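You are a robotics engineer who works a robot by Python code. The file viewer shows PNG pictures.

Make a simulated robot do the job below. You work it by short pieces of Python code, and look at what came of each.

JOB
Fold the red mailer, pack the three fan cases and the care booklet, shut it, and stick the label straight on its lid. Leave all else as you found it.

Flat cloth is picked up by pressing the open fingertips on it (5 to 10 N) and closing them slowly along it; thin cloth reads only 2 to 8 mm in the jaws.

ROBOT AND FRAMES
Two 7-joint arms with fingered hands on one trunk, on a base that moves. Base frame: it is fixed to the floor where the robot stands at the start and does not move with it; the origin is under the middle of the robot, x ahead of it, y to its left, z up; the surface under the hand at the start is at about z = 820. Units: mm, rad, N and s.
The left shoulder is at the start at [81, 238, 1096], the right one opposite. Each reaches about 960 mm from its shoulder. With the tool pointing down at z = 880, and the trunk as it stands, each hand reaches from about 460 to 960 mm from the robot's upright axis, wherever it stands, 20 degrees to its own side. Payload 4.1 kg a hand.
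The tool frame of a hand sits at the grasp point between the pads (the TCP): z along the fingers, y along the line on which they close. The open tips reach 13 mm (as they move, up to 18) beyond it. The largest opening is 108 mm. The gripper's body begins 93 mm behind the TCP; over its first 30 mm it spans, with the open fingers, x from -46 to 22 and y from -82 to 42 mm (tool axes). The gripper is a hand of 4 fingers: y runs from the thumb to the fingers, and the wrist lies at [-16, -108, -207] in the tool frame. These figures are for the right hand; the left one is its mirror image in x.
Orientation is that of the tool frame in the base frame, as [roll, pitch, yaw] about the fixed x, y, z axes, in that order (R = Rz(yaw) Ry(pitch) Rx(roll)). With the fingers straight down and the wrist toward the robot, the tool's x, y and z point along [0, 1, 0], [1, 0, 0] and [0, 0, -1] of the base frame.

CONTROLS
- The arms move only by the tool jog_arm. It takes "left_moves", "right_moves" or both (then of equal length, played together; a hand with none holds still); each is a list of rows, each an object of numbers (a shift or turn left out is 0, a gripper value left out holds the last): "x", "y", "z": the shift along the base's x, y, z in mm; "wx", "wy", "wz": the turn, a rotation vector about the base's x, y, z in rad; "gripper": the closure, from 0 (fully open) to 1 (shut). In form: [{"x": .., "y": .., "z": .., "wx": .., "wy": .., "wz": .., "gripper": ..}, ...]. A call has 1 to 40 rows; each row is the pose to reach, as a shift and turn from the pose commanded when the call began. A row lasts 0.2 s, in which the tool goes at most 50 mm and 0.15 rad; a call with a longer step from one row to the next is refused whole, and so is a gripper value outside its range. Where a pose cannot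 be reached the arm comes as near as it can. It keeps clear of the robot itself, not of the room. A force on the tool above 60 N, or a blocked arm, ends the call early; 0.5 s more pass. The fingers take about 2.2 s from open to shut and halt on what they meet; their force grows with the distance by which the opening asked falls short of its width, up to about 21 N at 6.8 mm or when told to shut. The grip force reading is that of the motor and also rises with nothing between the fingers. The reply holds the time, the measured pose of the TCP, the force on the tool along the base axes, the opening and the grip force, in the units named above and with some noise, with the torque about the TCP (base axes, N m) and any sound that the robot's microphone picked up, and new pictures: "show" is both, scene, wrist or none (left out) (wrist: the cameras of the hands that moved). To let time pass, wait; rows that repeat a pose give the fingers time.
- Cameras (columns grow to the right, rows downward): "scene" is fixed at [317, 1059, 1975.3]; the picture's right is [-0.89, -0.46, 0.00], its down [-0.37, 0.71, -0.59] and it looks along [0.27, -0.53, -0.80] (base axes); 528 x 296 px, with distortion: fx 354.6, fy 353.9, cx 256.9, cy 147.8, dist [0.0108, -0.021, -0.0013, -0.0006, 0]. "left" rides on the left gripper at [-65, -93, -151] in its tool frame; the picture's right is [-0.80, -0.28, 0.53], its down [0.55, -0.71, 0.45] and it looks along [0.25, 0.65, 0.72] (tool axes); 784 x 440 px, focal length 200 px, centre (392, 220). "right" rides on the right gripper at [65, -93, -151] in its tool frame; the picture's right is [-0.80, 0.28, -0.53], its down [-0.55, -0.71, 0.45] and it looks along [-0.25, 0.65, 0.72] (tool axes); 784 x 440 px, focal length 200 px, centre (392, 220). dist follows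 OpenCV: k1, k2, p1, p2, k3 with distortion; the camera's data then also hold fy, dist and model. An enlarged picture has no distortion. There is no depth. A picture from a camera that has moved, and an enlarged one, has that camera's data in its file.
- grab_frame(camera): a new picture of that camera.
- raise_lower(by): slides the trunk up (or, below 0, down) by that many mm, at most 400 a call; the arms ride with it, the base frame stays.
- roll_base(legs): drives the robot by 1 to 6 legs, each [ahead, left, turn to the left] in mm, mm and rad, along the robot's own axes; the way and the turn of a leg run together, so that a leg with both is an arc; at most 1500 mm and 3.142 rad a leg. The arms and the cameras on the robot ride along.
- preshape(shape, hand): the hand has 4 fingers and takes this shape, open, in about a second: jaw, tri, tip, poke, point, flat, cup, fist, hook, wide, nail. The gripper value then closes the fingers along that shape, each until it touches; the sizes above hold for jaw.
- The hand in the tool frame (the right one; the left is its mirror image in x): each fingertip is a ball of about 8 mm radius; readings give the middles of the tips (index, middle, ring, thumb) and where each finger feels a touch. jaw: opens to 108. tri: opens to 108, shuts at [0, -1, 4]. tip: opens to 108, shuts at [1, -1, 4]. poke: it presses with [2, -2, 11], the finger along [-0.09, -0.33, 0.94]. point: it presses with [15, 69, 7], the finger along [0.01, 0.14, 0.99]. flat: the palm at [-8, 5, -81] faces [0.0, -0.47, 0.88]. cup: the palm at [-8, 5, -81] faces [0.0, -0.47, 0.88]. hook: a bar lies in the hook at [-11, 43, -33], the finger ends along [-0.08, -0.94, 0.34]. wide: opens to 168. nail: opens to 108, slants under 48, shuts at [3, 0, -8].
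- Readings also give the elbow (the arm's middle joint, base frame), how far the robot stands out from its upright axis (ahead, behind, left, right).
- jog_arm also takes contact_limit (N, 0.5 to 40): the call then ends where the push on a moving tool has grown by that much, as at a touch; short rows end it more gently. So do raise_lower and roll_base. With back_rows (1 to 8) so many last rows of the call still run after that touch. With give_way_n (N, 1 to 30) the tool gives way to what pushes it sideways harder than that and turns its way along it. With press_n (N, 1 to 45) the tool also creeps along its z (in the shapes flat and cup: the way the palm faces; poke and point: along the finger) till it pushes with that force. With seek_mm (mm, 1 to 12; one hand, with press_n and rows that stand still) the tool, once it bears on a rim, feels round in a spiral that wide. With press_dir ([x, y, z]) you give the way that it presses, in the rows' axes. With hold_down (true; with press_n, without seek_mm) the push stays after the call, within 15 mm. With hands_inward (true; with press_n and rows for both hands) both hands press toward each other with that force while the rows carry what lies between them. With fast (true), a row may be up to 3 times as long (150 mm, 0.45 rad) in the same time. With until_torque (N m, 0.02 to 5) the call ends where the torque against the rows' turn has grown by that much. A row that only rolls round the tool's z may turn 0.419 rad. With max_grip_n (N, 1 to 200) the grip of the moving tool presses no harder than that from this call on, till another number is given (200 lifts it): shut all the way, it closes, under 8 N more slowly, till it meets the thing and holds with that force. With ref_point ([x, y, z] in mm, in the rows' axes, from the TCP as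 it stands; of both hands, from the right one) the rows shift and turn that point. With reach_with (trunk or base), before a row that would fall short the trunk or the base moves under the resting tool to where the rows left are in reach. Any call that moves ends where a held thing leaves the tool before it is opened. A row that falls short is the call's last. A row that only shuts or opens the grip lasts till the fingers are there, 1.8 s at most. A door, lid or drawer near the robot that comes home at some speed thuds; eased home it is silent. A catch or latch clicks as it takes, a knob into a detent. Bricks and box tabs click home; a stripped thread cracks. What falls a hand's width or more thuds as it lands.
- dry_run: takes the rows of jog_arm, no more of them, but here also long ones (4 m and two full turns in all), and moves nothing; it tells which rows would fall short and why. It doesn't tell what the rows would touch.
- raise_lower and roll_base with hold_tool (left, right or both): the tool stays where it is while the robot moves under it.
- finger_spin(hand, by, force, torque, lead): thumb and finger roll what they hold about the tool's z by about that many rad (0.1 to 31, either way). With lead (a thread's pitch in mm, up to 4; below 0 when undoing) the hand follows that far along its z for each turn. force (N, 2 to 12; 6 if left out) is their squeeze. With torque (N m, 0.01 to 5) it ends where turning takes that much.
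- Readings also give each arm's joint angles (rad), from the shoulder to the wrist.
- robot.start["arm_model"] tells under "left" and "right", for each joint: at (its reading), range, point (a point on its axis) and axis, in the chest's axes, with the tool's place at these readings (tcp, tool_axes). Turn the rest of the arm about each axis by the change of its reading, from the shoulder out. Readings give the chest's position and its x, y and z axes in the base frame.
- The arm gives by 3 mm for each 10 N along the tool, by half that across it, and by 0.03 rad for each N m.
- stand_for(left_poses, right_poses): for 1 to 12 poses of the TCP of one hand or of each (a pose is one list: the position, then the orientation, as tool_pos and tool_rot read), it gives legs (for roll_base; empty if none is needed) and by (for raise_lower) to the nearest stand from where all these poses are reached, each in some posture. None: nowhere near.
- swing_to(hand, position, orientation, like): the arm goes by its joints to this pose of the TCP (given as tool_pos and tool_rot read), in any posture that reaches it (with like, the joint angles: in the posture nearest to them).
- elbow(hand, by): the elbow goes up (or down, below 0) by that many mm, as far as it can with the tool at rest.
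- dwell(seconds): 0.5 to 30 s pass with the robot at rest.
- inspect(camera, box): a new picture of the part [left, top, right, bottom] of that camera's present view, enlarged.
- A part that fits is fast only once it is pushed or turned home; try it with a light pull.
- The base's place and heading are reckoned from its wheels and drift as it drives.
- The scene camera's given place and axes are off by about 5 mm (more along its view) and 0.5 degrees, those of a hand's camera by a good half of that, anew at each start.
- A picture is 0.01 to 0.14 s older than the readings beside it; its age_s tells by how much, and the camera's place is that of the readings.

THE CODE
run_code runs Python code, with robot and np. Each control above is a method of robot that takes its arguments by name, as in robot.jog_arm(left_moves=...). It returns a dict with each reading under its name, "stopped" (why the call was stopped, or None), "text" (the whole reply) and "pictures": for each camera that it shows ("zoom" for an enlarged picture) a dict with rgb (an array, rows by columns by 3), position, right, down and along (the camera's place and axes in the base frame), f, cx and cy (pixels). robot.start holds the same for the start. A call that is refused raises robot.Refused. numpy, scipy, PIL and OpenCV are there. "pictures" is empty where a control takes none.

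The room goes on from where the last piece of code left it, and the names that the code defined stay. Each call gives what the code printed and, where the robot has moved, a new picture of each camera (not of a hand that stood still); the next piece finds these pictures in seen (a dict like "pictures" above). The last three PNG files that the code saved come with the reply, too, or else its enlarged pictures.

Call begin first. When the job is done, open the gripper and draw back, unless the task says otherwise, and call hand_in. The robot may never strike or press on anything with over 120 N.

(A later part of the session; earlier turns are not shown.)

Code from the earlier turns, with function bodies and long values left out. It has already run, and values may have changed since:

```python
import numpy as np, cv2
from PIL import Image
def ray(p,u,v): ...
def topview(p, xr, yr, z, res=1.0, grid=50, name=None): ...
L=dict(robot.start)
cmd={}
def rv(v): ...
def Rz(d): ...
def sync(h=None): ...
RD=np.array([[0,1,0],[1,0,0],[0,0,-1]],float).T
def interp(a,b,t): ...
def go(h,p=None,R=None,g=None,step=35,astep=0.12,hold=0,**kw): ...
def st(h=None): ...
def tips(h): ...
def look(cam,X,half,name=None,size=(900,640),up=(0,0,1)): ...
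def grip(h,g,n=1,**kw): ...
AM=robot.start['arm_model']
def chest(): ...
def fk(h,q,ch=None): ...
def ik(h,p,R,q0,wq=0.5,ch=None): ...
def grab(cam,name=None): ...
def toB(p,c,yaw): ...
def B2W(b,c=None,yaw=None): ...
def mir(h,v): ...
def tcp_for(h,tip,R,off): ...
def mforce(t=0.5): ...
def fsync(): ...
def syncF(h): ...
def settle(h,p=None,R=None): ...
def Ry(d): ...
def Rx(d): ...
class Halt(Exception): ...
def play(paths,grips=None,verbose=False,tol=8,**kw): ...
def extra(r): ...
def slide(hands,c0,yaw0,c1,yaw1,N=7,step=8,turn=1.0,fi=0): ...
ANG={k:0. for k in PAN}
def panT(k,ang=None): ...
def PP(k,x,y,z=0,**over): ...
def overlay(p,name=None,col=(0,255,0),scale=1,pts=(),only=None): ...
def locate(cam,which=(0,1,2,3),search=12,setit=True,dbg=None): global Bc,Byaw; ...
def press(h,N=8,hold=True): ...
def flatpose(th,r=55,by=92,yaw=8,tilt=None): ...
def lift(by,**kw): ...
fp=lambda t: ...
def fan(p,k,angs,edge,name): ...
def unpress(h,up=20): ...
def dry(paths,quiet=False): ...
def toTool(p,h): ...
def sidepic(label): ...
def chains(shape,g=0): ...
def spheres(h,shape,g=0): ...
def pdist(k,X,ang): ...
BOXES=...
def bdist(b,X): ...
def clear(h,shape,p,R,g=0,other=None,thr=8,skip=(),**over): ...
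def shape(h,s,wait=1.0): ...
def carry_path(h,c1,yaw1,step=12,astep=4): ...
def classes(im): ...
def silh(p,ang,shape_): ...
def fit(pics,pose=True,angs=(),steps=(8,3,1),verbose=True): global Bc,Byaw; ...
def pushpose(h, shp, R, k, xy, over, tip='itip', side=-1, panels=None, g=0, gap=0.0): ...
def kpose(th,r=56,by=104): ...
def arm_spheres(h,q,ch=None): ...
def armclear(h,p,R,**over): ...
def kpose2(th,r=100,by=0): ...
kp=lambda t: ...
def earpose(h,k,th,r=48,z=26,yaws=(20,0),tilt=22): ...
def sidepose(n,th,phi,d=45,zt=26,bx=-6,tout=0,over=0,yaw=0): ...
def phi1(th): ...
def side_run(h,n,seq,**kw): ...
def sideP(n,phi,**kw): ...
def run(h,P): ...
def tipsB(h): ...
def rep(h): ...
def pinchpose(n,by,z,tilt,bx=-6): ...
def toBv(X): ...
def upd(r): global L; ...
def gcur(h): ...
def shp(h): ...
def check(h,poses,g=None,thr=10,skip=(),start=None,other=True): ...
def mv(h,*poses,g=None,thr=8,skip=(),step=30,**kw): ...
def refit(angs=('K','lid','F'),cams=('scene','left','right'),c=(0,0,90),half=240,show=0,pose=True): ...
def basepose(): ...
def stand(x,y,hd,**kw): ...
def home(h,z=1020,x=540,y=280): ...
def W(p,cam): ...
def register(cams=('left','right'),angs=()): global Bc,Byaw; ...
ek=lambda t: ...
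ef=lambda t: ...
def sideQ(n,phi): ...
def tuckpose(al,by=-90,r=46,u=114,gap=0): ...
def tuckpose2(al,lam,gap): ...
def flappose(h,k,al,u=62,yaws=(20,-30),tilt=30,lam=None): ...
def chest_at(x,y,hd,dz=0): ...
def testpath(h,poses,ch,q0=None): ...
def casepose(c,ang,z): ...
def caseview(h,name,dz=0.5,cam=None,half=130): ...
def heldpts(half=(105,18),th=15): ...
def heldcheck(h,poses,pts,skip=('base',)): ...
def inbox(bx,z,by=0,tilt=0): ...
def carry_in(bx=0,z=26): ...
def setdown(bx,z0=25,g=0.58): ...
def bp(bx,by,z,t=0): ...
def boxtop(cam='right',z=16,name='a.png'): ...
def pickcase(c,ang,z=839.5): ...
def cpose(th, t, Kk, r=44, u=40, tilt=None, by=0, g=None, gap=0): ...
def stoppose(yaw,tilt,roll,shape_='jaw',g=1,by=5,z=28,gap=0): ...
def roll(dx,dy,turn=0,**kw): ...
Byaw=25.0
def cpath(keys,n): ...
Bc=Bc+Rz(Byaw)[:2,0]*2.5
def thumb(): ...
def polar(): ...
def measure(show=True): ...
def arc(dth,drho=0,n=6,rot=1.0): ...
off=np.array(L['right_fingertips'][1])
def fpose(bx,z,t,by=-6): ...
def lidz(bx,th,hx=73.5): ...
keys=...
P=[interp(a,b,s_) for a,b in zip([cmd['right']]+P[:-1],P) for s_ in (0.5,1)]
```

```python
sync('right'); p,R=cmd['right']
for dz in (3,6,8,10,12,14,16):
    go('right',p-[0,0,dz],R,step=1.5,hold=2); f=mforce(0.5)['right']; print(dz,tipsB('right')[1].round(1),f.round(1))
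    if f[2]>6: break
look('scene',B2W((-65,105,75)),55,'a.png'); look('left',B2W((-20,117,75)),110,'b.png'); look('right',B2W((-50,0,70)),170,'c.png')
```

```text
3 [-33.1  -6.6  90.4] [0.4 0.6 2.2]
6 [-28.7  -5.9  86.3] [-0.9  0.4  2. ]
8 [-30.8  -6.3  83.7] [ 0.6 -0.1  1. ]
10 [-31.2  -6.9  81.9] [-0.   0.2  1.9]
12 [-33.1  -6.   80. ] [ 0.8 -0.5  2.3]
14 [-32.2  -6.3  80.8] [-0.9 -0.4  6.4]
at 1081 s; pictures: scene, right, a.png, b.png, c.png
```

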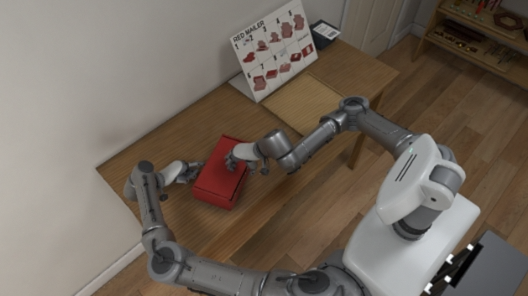

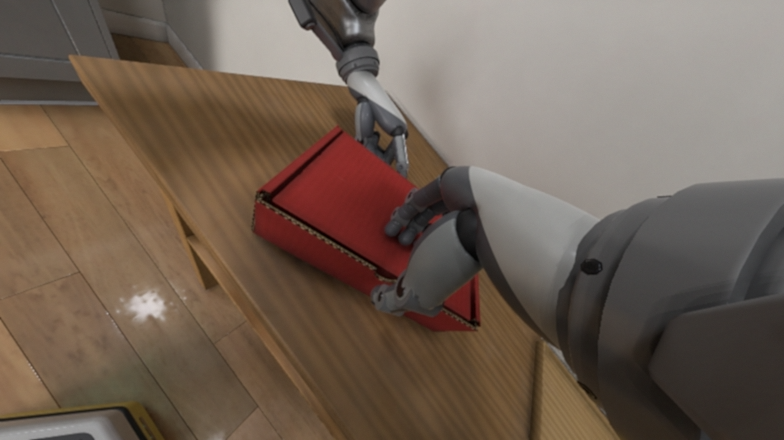

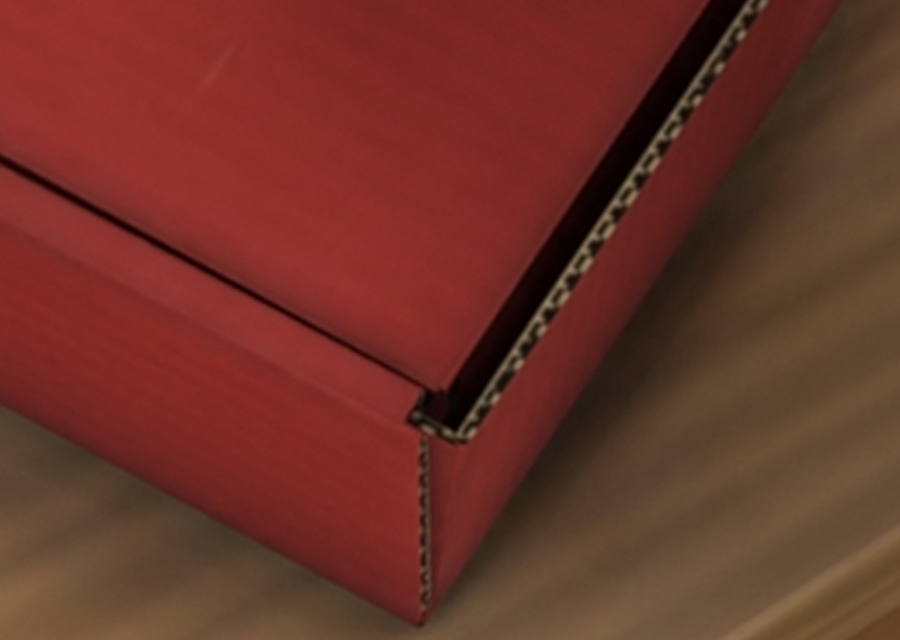

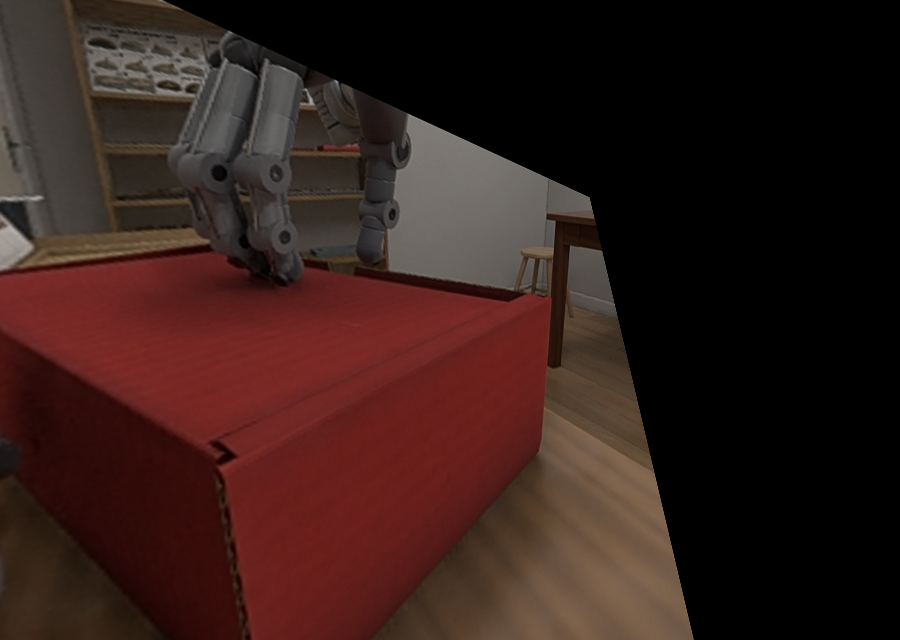

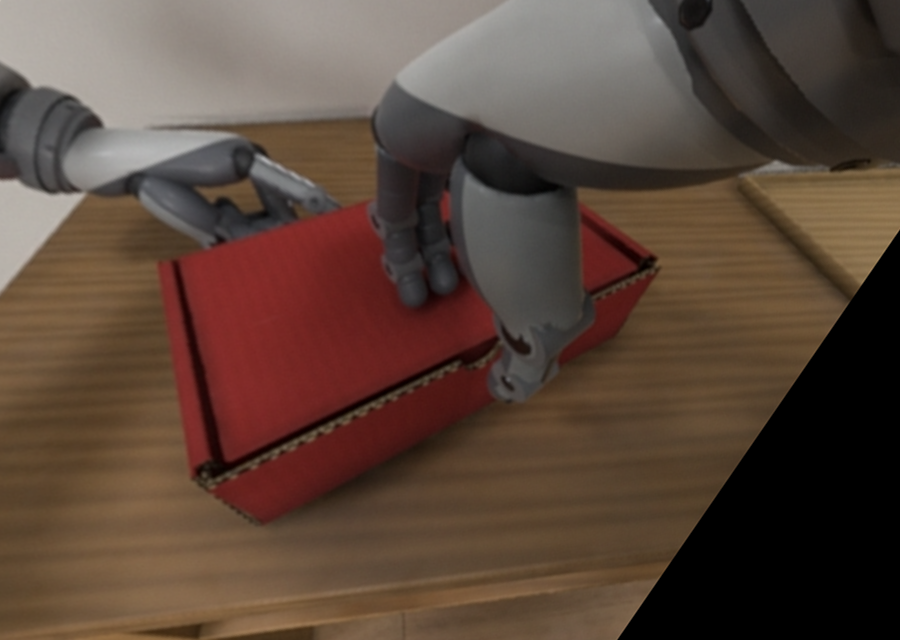

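```python
for dz in (12,10,8,6,3,0):
    try: go('right',p-[0,0,dz],R,step=1.5,hold=1)
    except Halt as e: print(e)
    f=mforce(0.5)['right']; print(dz,tipsB('right')[1].round(1),f.round(1),L.get('right_touch'))
go('right',p+[0,0,25],R,step=5)
look('left',B2W((-20,117,75)),110,'a.png')
upd(robot.dwell(seconds=5))
look('left',B2W((-20,117,75)),110,'b.png');look('scene',B2W((-65,105,75)),55,'c.png')
```

```text
12 [-30.6  -7.   80.8] [-0.3 -0.2  2.1] [None, [-12.8, 33.0, 13.6], None, None]
10 [-31.6  -6.3  80.7] [ 0.5 -0.5 -0.3] None
8 [-30.6  -5.8  84.7] [0.  0.2 0.2] None
6 [-31.   -5.4  85. ] [-0.4 -0.5 -0.1] None
3 [-31.8  -5.4  87.9] [-0.4 -0.  -0.1] None
0 [-32.1  -7.4  90.6] [ 0.1  0.6 -0. ] None
at 1095 s; pictures: scene, right, a.png, b.png, c.png
```

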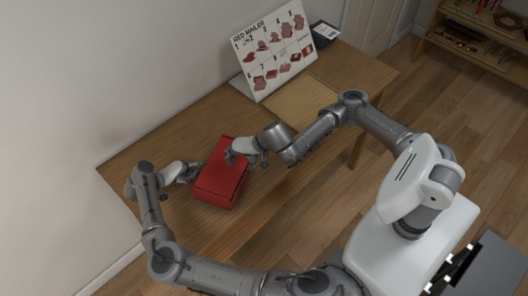

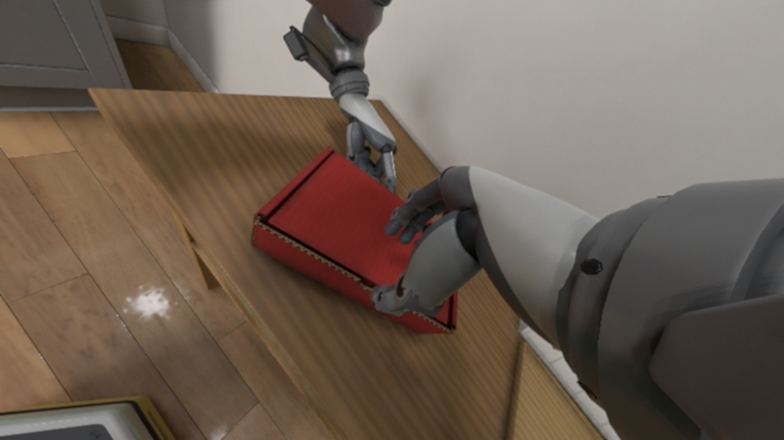

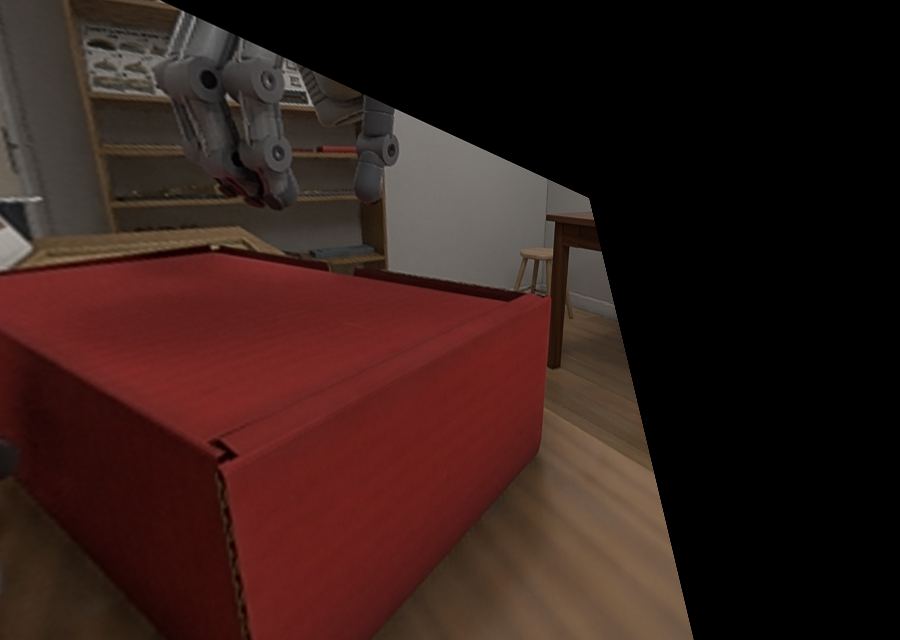

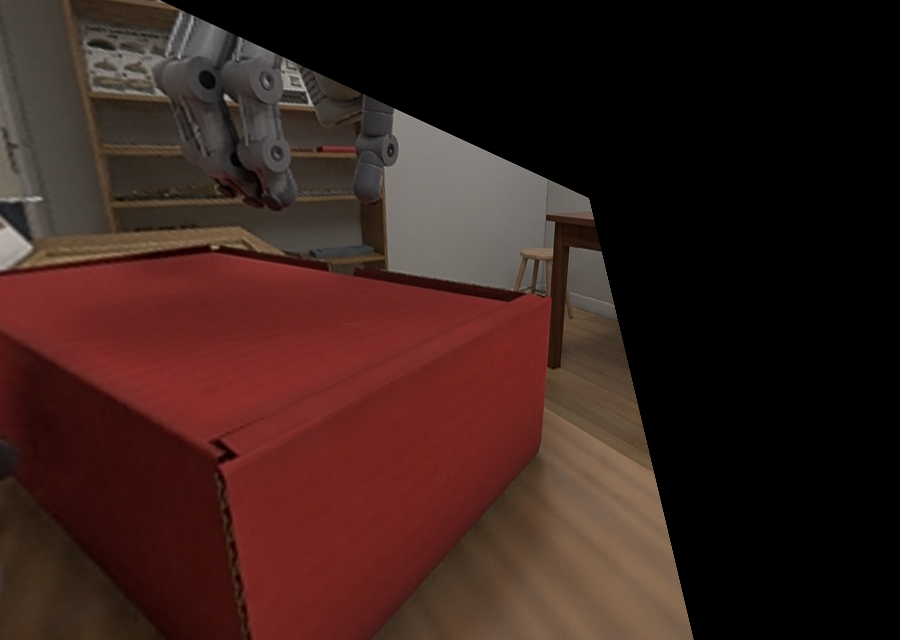

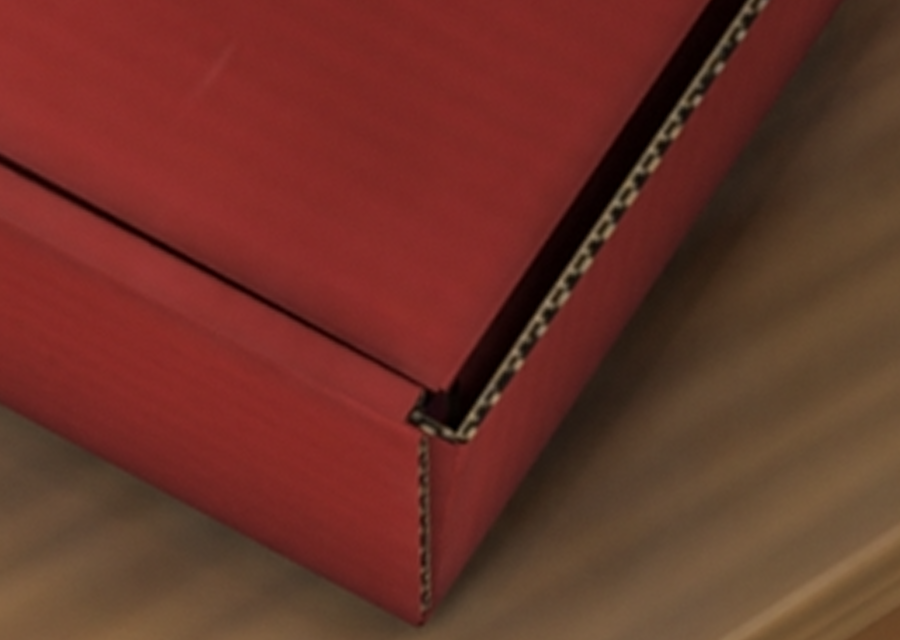

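```python
ANG.update(K=90,lid=91.5,tuck=87)
sync('left'); pl,Rl=cmd['left']; ex=Rz(Byaw)[:,0]; ey=Rz(Byaw)[:,1]
go('left',pl+ex*25,step=8)
mv('left',(pl+ex*25+ey*120+[0,0,60],Rl),([520,1000,980],Rz(-50)@RD),home('left',z=1020,x=520),thr=6)
shape('left','jaw')
mv('right',(cmd['right'][0]+[-20,-60,70],Rz(20)@RD),home('right',z=1020,x=520),g=0)
refit(('K',),show=1)
look('scene',[800,-220,900],130,'b.png')
look('right',[800,100,950],230,'c.png',size=(1100,760))
```

```text
fit [571.17 700.76] 24.7 {'K': 89.0}
at 1109 s; pictures: scene, right, left, a.png, b.png, c.png
```

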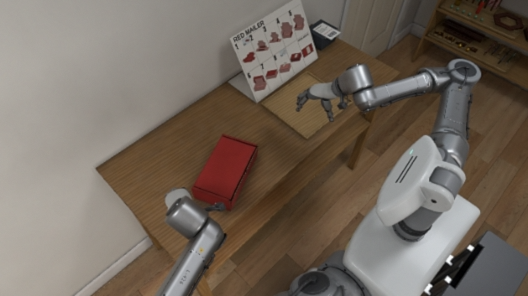

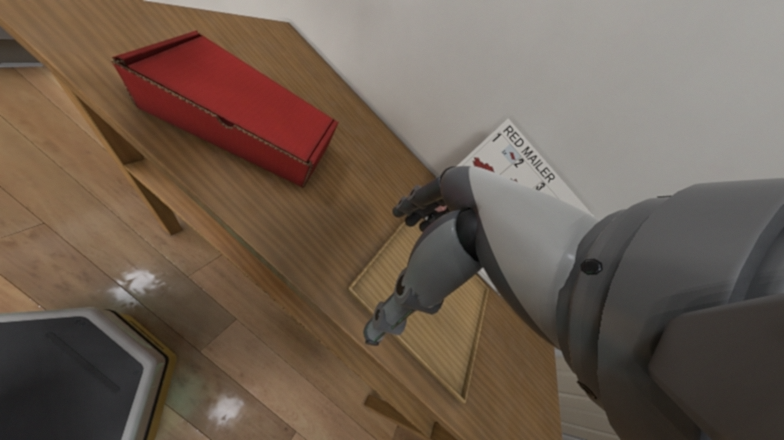

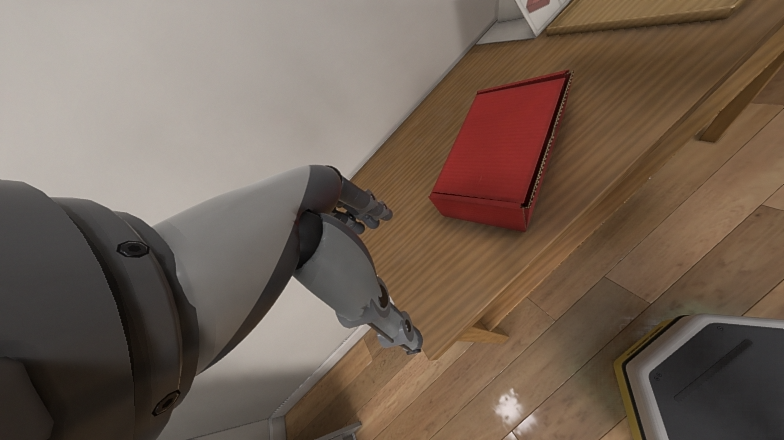

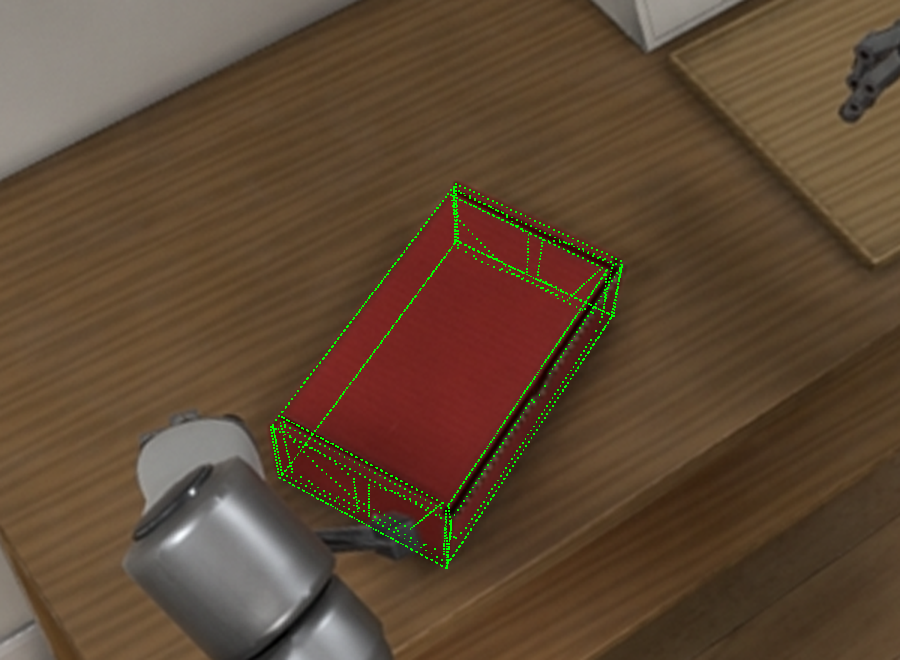

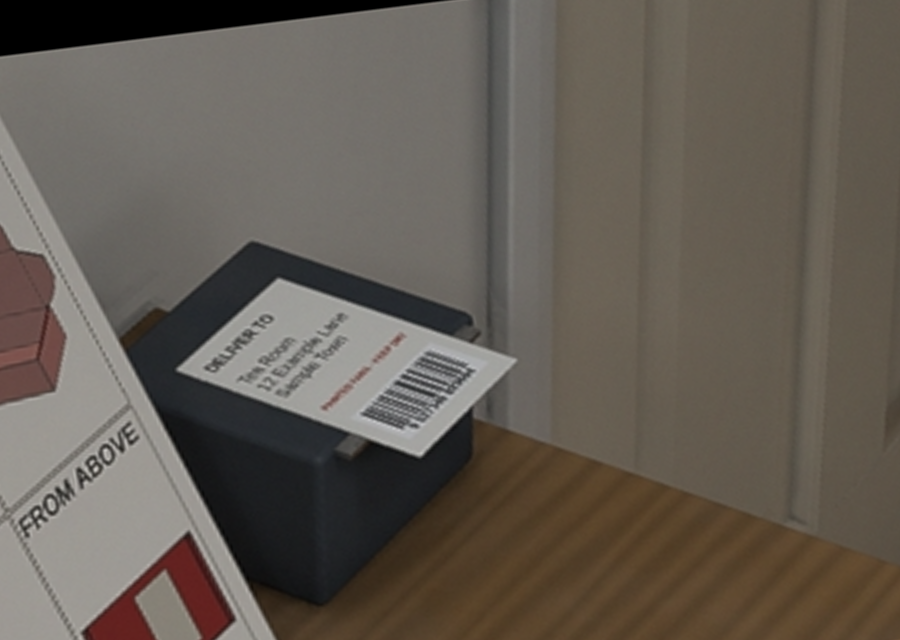

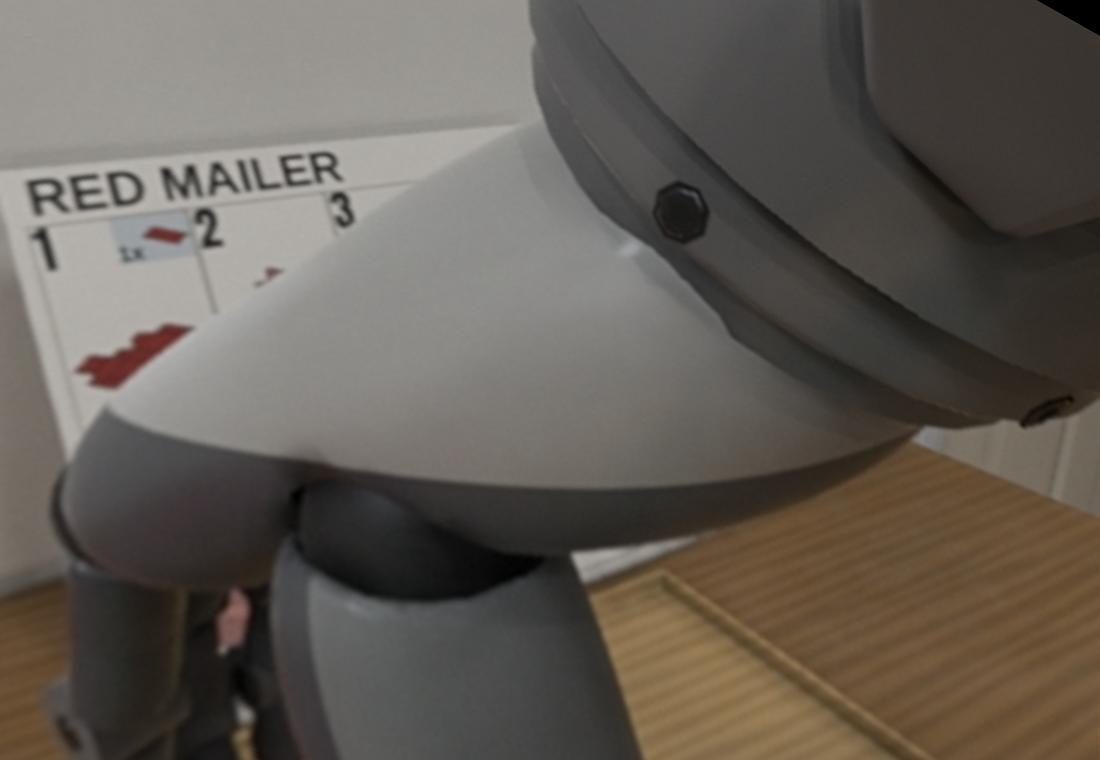

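```python
BcA,ByawA=Bc.copy(),Byaw
stand(-60,60,0)
st('left'); st('right')
mv('left',([560,150,960],Rz(-25)@RD))
look('left',[790,-10,890],130,'a.png',size=(1100,760))
look('right',[800,-210,890],130,'b.png',size=(1100,760))
look('left',[800,-210,890],130,'c.png',size=(1100,760))
```

```text
base [-62.68  58.22   0.  ] -0.0 None
left t 1112.3 pos [ 457.1  340.3 1019.5] y [ 0.97 -0.26 -0.  ] z [-0.  0. -1.] F [-0.1  0.5  0.8] gap 104.6 gf 0.0 stop None
right t 1112.3 pos [ 454.  -220.  1019.7] y [ 0.97  0.26 -0.01] z [-0.01 -0.   -1.  ] F [ 0.4  0.1 -0.9] gap 104.5 gf 0.1 stop None
at 1115 s; pictures: scene, right, left, a.png, b.png, c.png
```

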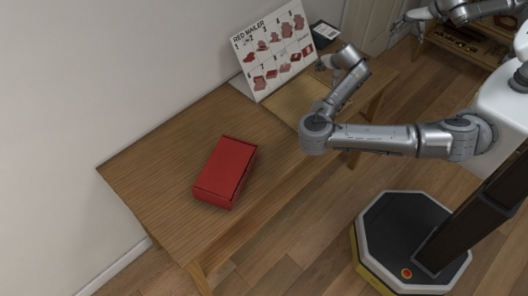

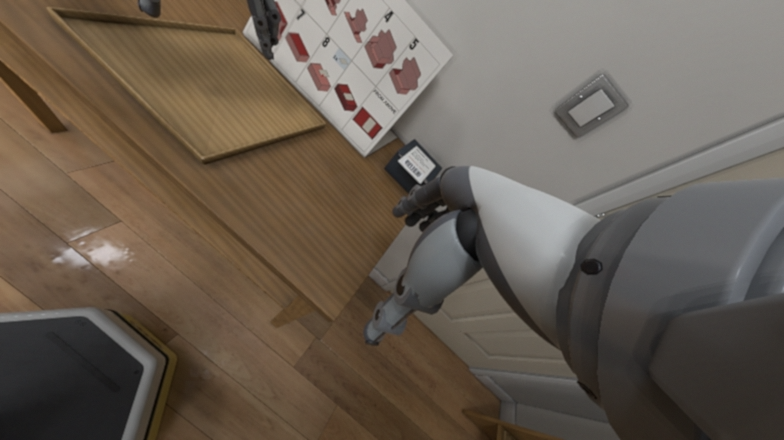

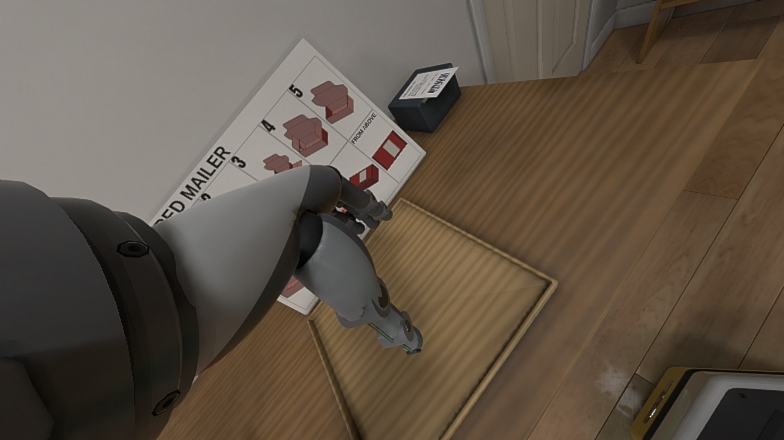

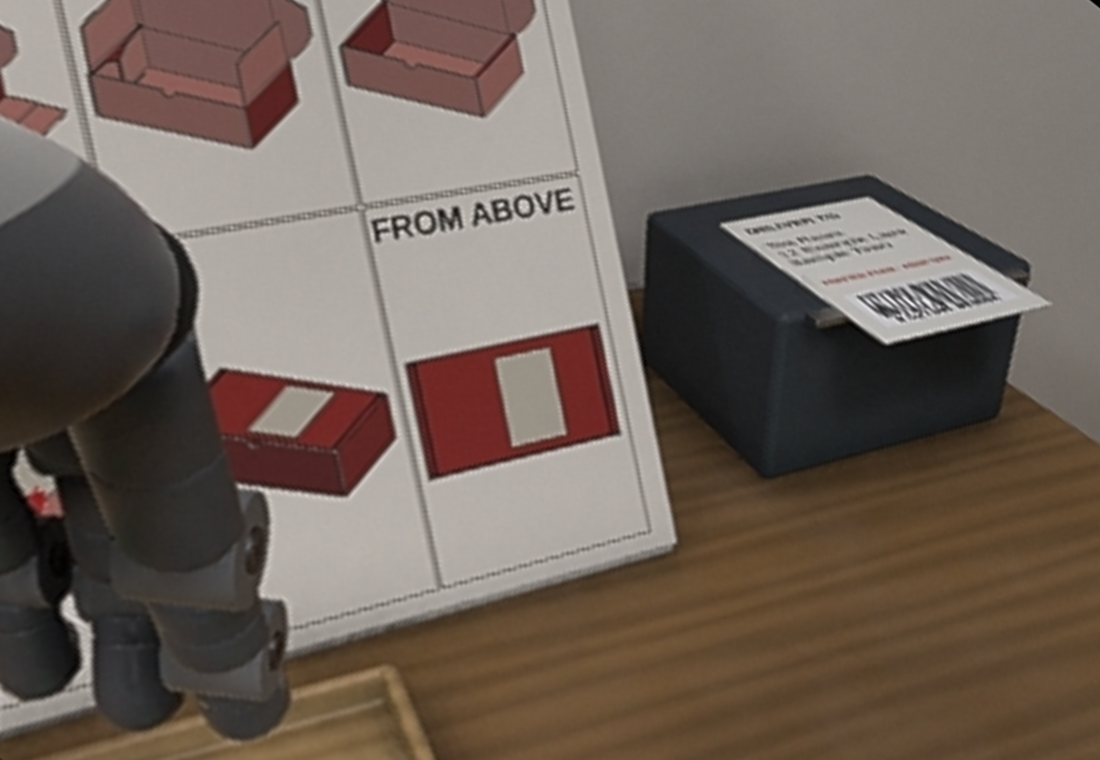

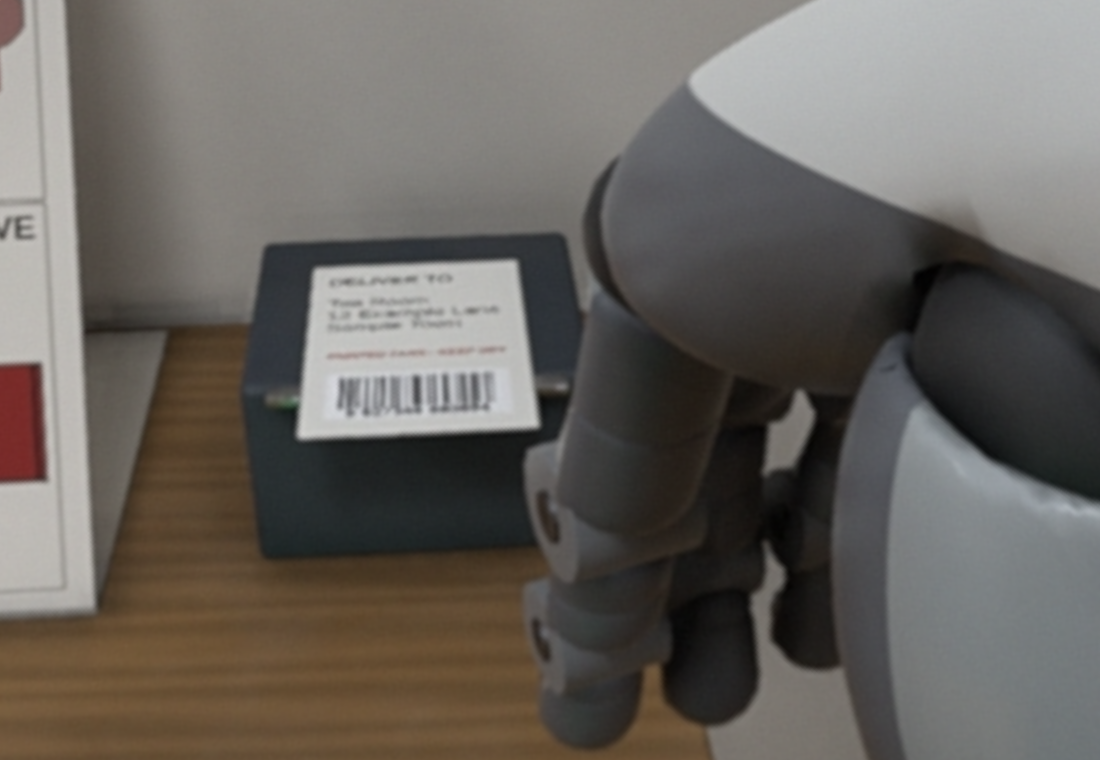

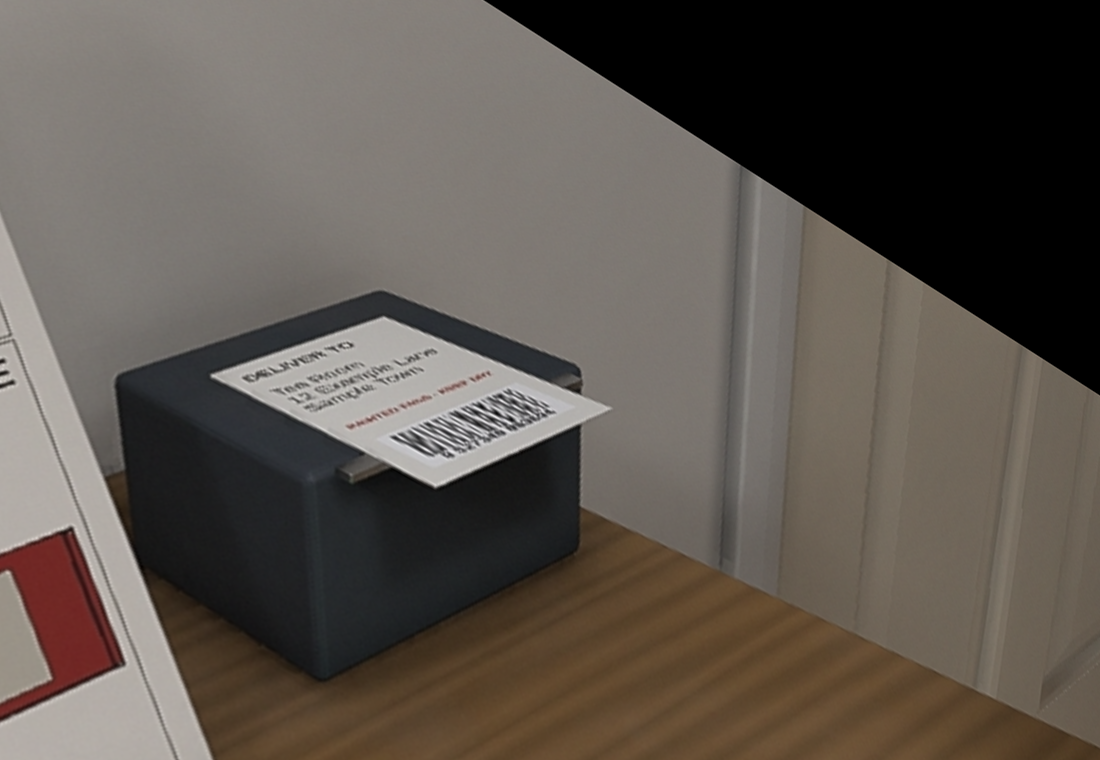

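```python
def quad(v,mask):
    n,lab,stats,cen=cv2.connectedComponentsWithStats(mask.astype(np.uint8)); H_,W_=mask.shape
    sc=[stats[i,4]/(1+np.hypot(cen[i,0]-W_/2,cen[i,1]-H_/2)/100) for i in range(1,n)]; i=1+int(np.argmax(sc))
    c=max(cv2.findContours((lab==i).astype(np.uint8),cv2.RETR_EXTERNAL,cv2.CHAIN_APPROX_NONE)[0],key=len); pts=c[:,0].astype(float)
    hull=cv2.convexHull(c)
    for e in np.linspace(0.01,0.08,15):
        q=cv2.approxPolyDP(hull,e*cv2.arcLength(hull,True),True)[:,0].astype(float)
        if len(q)==4: break
    ln=[]
    for a,b in zip(q,np.roll(q,-1,0)):
        d=(b-a)/np.linalg.norm(b-a); t=(pts-a)@d/np.linalg.norm(b-a); s=np.abs((pts-a)@[d[1],-d[0]]); m=pts[(t>.1)&(t<.9)&(s<6)]
        ln.append(cv2.fitLine(m.astype(np.float32),cv2.DIST_HUBER,0,.01,.01)[:,0])
    Q=[]
    for l0,l1 in zip(np.roll(ln,1,0),ln):
        t=np.linalg.solve(np.c_[l0[:2],-l1[:2]],l1[2:]-l0[2:]); Q.append(l0[2:]+t[0]*l0[:2])
    Q=np.array(Q); c=Q.mean(0); Q=Q[np.argsort(np.arctan2(*(Q-c).T[::-1]))]
    return Q
o_,d_=ray(look('left',[790,-10,890],130,size=(1100,760)),515,400)
vc=look('left',o_+d_*np.linalg.norm(o_-[790,-40,880]),38,size=(1100,760)); im=vc['rgb'].astype(int)
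red=(im[...,0]-im[...,1]>25)|(im.sum(2)<200); Qb=quad(vc,cv2.morphologyEx(red.astype(np.uint8),cv2.MORPH_OPEN,np.ones((7,7)))); print(Qb)
Hm=cv2.getPerspectiveTransform(Qb.astype(np.float32),np.float32([[50,50],[50+259*3,50],[50+259*3,50+147*3],[50,50+147*3]]))
w=cv2.warpPerspective(vc['rgb'],Hm,(880,540)); Image.fromarray(w).save('a.png'); Image.fromarray(vc['rgb']).save('b.png')
m=(w[...,1].astype(int)>100); m[:70]=0; m[-70:]=0; m[:,:70]=0; m[:,-70:]=0
Ql=quad(None,m); print((Ql-[50+259*1.5,50+147*1.5])/3)
```

```text
[[162.54 248.14]
 [849.45 117.87]
 [920.95 510.47]
 [241.59 661.3 ]]
[[-16.83 -55.83]
 [ 56.87 -55.83]
 [ 56.74  56.83]
 [-16.83  56.83]]
at 1115 s; pictures: a.png, b.png
```

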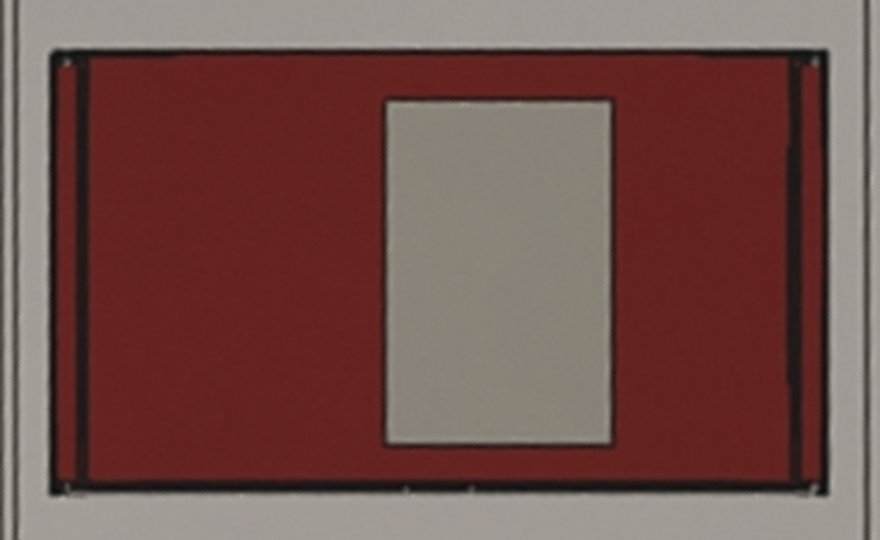

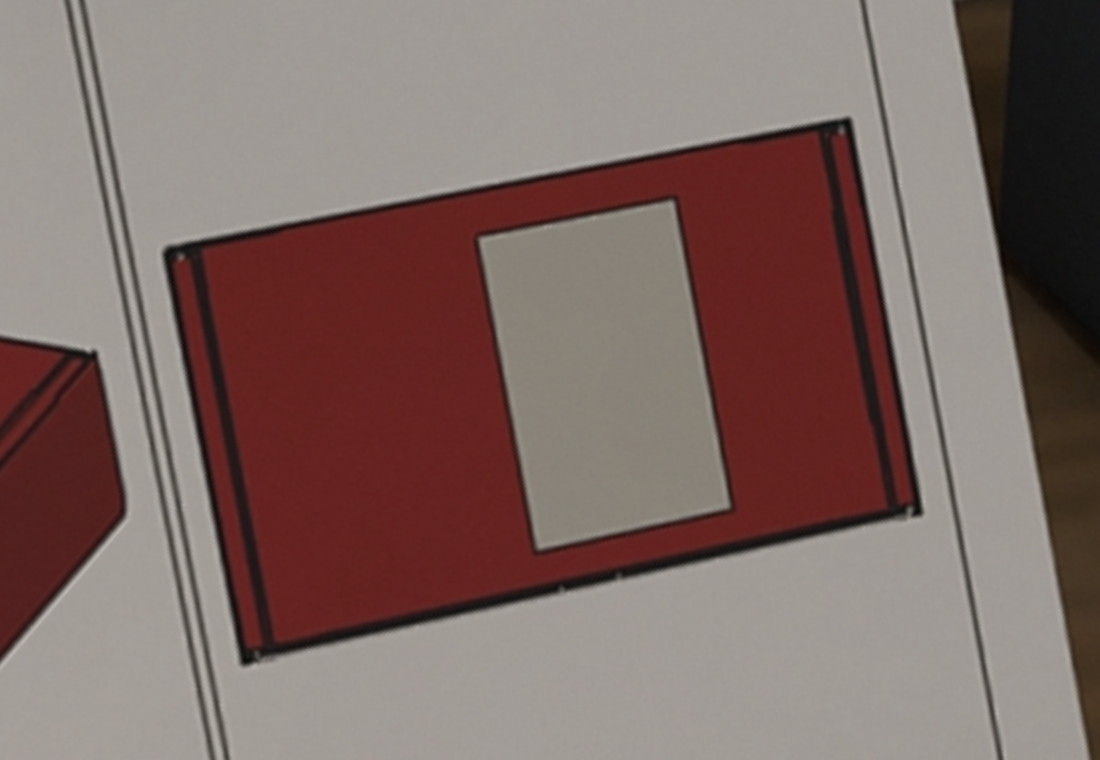

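```python
def white(v,thr=None):
    im=v['rgb'].astype(int); mn=im.min(2); H_,W_=mn.shape
    thr=thr or 0.78*np.percentile(mn[H_//2-80:H_//2+80,W_//2-120:W_//2+120],90)
    return cv2.morphologyEx((mn>thr).astype(np.uint8),cv2.MORPH_CLOSE,np.ones((5,5)))
def trin(vs,uvs):
    A=np.zeros((3,3)); b=np.zeros(3); rs=[]
    for v,uv in zip(vs,uvs):
        o,d=ray(v,*uv); d=d/np.linalg.norm(d); M=np.eye(3)-np.outer(d,d); A+=M; b+=M@o; rs.append((o,M))
    X=np.linalg.solve(A,b); return X,max(np.linalg.norm(M@(X-o)) for o,M in rs)
vl=look('left',[800,-210,890],130,size=(1100,760)); vr=look('right',[800,-210,890],130,size=(1100,760))
UL=[(209,375),(385,316),(613,408),(435,488)]; UR=[(314,267),(518,260),(540,429),(297,439)]
LC=[]
for a,b in zip(UL,UR):
    X,e=trin([vl,vr],[a,b]); LC.append(X); print(X.round(1),round(e,1))
LC=np.array(LC); print([round(np.linalg.norm(LC[i]-LC[(i+1)%4]),1) for i in range(4)])
for a,b,n in [((348,478),(266,400),'plate FL'),((582,382),(570,386),'plate FR'),((322,681),(264,558),'base FL'),((312,480),(243,385),'top FL'),((118,378),(266,245),'top BL'),((380,291),(561,234),'top BR')]:
    X,e=trin([vl,vr],[a,b]); print(n,X.round(1),round(e,1))
```

```text
[ 879.  -124.9  893.8] 0.8
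[ 881.  -202.6  893.4] 0.8
[ 765.2 -204.7  893. ] 0.2
[ 763.1 -127.1  893.4] 0.5
[np.float64(77.8), np.float64(115.8), np.float64(77.6), np.float64(115.9)]
plate FL [ 788.8 -114.8  891.8] 0.8
plate FR [ 791.4 -216.3  891.3] 1.2
base FL [ 797.4 -106.3  819. ] 0.6
top FL [ 796.  -106.5  892.4] 1.7
top BL [ 903.7 -104.2  891.2] 0.8
top BR [ 907.  -220.9  891.2] 0.5
at 1115 s; pictures: 2214_zoom.png, 2216_zoom.png
```

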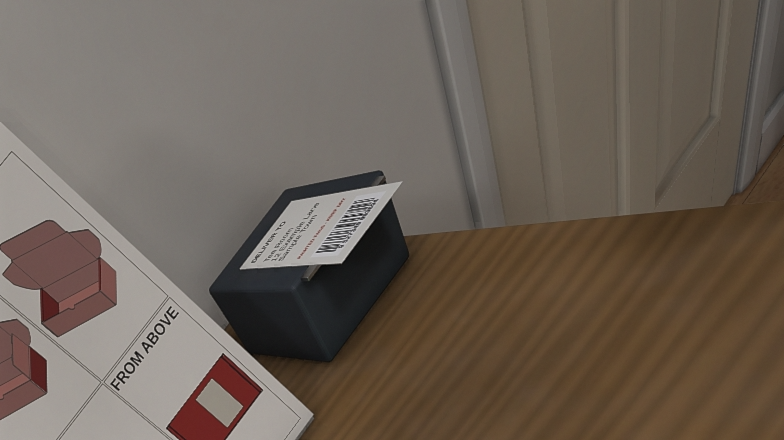

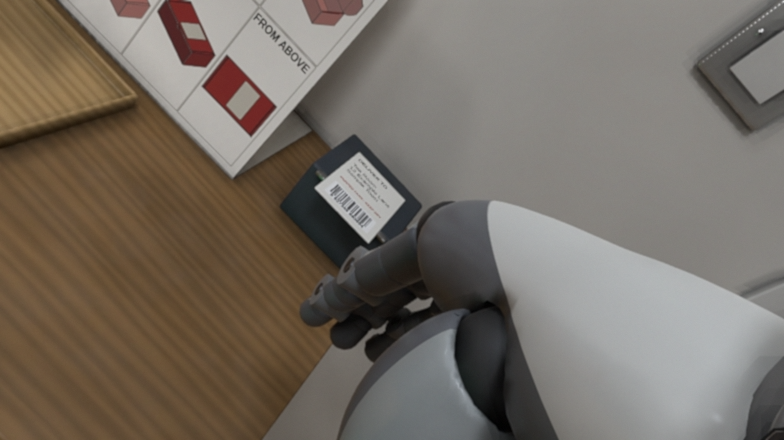

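```python
BOXES['disp']=([789,-224,820],[908,-103,893]); BOXES['card']=([755,-80,820],[950,372,1100])
def RL(yaw=0,pitch=0):
    R0=np.array([[0,0,1.],[-1,0,0],[0,-1,0]])  # columns x_t,y_t,z_t
    return Rz(yaw)@Ry(pitch)@R0
print(RL(),np.linalg.det(RL()))
print(L['right_joint angles'], L['chest position'])
rng=np.array(AM['right']['range']); sols=[]
rs=np.random.RandomState(0)
for i in range(60):
    q,e=ik('right',np.array([773,-166,893.]),RL(1),rs.uniform(rng[:,0],rng[:,1]),wq=0.05)
    if e<1: sols.append((round(float(np.minimum(q-rng[:,0],rng[:,1]-q).min()),2),q.round(2),fk('right',q)[2][3].round()))
for s_ in sorted(sols,key=lambda x:-x[0])[:12]: print(s_)
for sg in (1,-1):
    P=[(np.array([520,-220,1020.]),Rz(sg*a)@RD) for a in (15,50,90)]+[(np.array([600,-220,1000.]),Ry(-b)@Rz(sg*a)@RD) for a,b in ((110,20),(130,40),(155,60),(180,80),(180,90))]+[(np.array([773,-166,893.]),RL())]
    o,q=testpath('right',P,chest()); print(sg,[(float(a),b,d) for a,b,d in o],q.round(2))
```

```text
[[ 0.  0.  1.]
 [-1.  0.  0.]
 [ 0. -1.  0.]] 1.0
[0.754, 1.475, -0.623, 2.503, 1.11, -1.253, 1.012] [-40.0, 76.0, 1166.2]
(0.97, array([ 0.92,  0.76, -1.14,  1.55,  0.28, -0.95, -1.86]), array([ 311., -377., 1019.]))
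(0.96, array([ 0.96,  0.79, -1.22,  1.55,  0.28, -0.92, -1.79]), array([ 316., -381., 1035.]))
(0.96, array([ 0.95,  0.78, -1.2 ,  1.55,  0.28, -0.93, -1.81]), array([ 315., -380., 1031.]))
(0.96, array([ 0.94,  0.78, -1.19,  1.55,  0.28, -0.93, -1.81]), array([ 314., -380., 1029.]))
(0.96, array([ 0.94,  0.77, -1.18,  1.55,  0.28, -0.94, -1.83]), array([ 313., -379., 1027.]))
(0.94, array([ 0.79,  0.65, -0.91,  1.53,  0.24, -1.01, -2.07]), array([ 295., -356.,  971.]))
(0.81, array([ 0.74,  0.58, -0.78,  1.52,  0.2 , -1.04, -2.19]), array([ 286., -337.,  946.]))
(0.75, array([ 0.71,  0.54, -0.71,  1.52,  0.19, -1.06, -2.25]), array([ 282., -327.,  934.]))
(0.7, array([ 1.35,  0.86, -1.87,  1.55,  0.27, -0.74, -1.25]), array([ 355., -371., 1155.]))
(0.59, array([ 0.66,  0.42, -0.55,  1.5 ,  0.13, -1.09, -2.41]), array([ 272., -293.,  906.]))
(0.55, array([ 0.65,  0.39, -0.51,  1.5 ,  0.11, -1.1 , -2.45]), array([ 270., -283.,  900.]))
(0.38, array([ 1.5 ,  0.81, -1.81,  1.36, -2.49,  0.65,  1.56]), array([ 373., -337., 1203.]))
1 [(0.0, 4, 0.22), (0.0, 4, 0.39), (0.0, 6, 0.48), (0.0, 6, 0.48), (0.0, 6, 0.56), (0.0, 4, 0.38), (0.0, 4, 0.23), (0.0, 4, 0.23), (0.0, 4, 0.98)] [ 0.85  0.7  -1.02  1.54  0.25 -1.   -1.95]
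-1 [(0.0, 4, 0.18), (0.0, 6, 0.0), (0.0, 6, 0.0), (33.0, 6, 0.0), (93.8, 6, 0.0), (0.0, 6, 0.0), (0.0, 2, 0.0), (0.0, 2, 0.0), (0.0, 7, 0.04)] [ 0.75 -0.3   0.45  1.41 -0.32 -1.07  2.96]
at 1115 s; pictures: none, as the robot has not moved
```

```python
P=[(np.array([540,-220,1020.]),Rz(a)@RD) for a in (50,90)]+[(np.array([x,-200,z]),Ry(-b)@Rz(a)@RD) for a,b,x,z in ((110,20,600,1000),(130,40,640,980),(155,60,660,960),(180,80,680,930))]+[(np.array([700,-167,893.]),RL(1.1))]
mv('right',*P,g=0.7,step=30); go('right',hold=2); st('right'); print(L['right_joint angles']); print(tips('right'))
vl=look('left',[770,-166,890],90,'a.png',size=(1100,760)); vr=look('right',[810,-166,893],90,'b.png',size=(1100,760))
topview(vr,(740,920),(-240,-90),893.3,res=0.25,grid=20,name='c.png')
```

```text
Traceback (most recent call last):
  File "code168", line 2, in <module>
    mv('right',*P,g=0.7,step=30); go('right',hold=2); st('right'); print(L['right_joint angles']); print(tips('right'))
    ~~^^^^^^^^^^^^^^^^^^^^^^^^^^
  File "code78", line 20, in mv
    if w: raise Halt('path too close: %s'%w)
          ^^^^^^^^^^^^^^^^^^^^^^^^^^^^^^^^^^
Halt: path too close: {'table': ('m1', -3.1)}
at 1115 s; pictures: none, as the robot has not moved
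```

```python
grip('right',0.7,2)
mv('right',*P,g=0.7,step=30); go('right',hold=2); st('right'); print(L['right_joint angles']); print(tips('right'))
vl=look('left',[770,-166,890],90,'a.png',size=(1100,760)); vr=look('right',[810,-166,893],90,'b.png',size=(1100,760))
topview(vr,(740,920),(-240,-90),893.3,res=0.25,grid=20,name='c.png')
```

```text
right t 1129.0 pos [ 699.6 -166.3  892.2] y [-0.01 -0.   -1.  ] z [ 1.    0.02 -0.01] F [-0.2  0.2 -0.6] gap 33.7 gf 0.1 stop None
[0.782, 0.846, -1.103, 1.829, 0.178, -1.091, -1.805]
[[ 703.32 -175.2   868.42]
 [ 704.3  -156.58  867.54]
 [ 698.51 -139.5   868.  ]
 [ 703.13 -164.41  917.67]]
at 1129 s; pictures: scene, right, a.png, b.png, c.png
```

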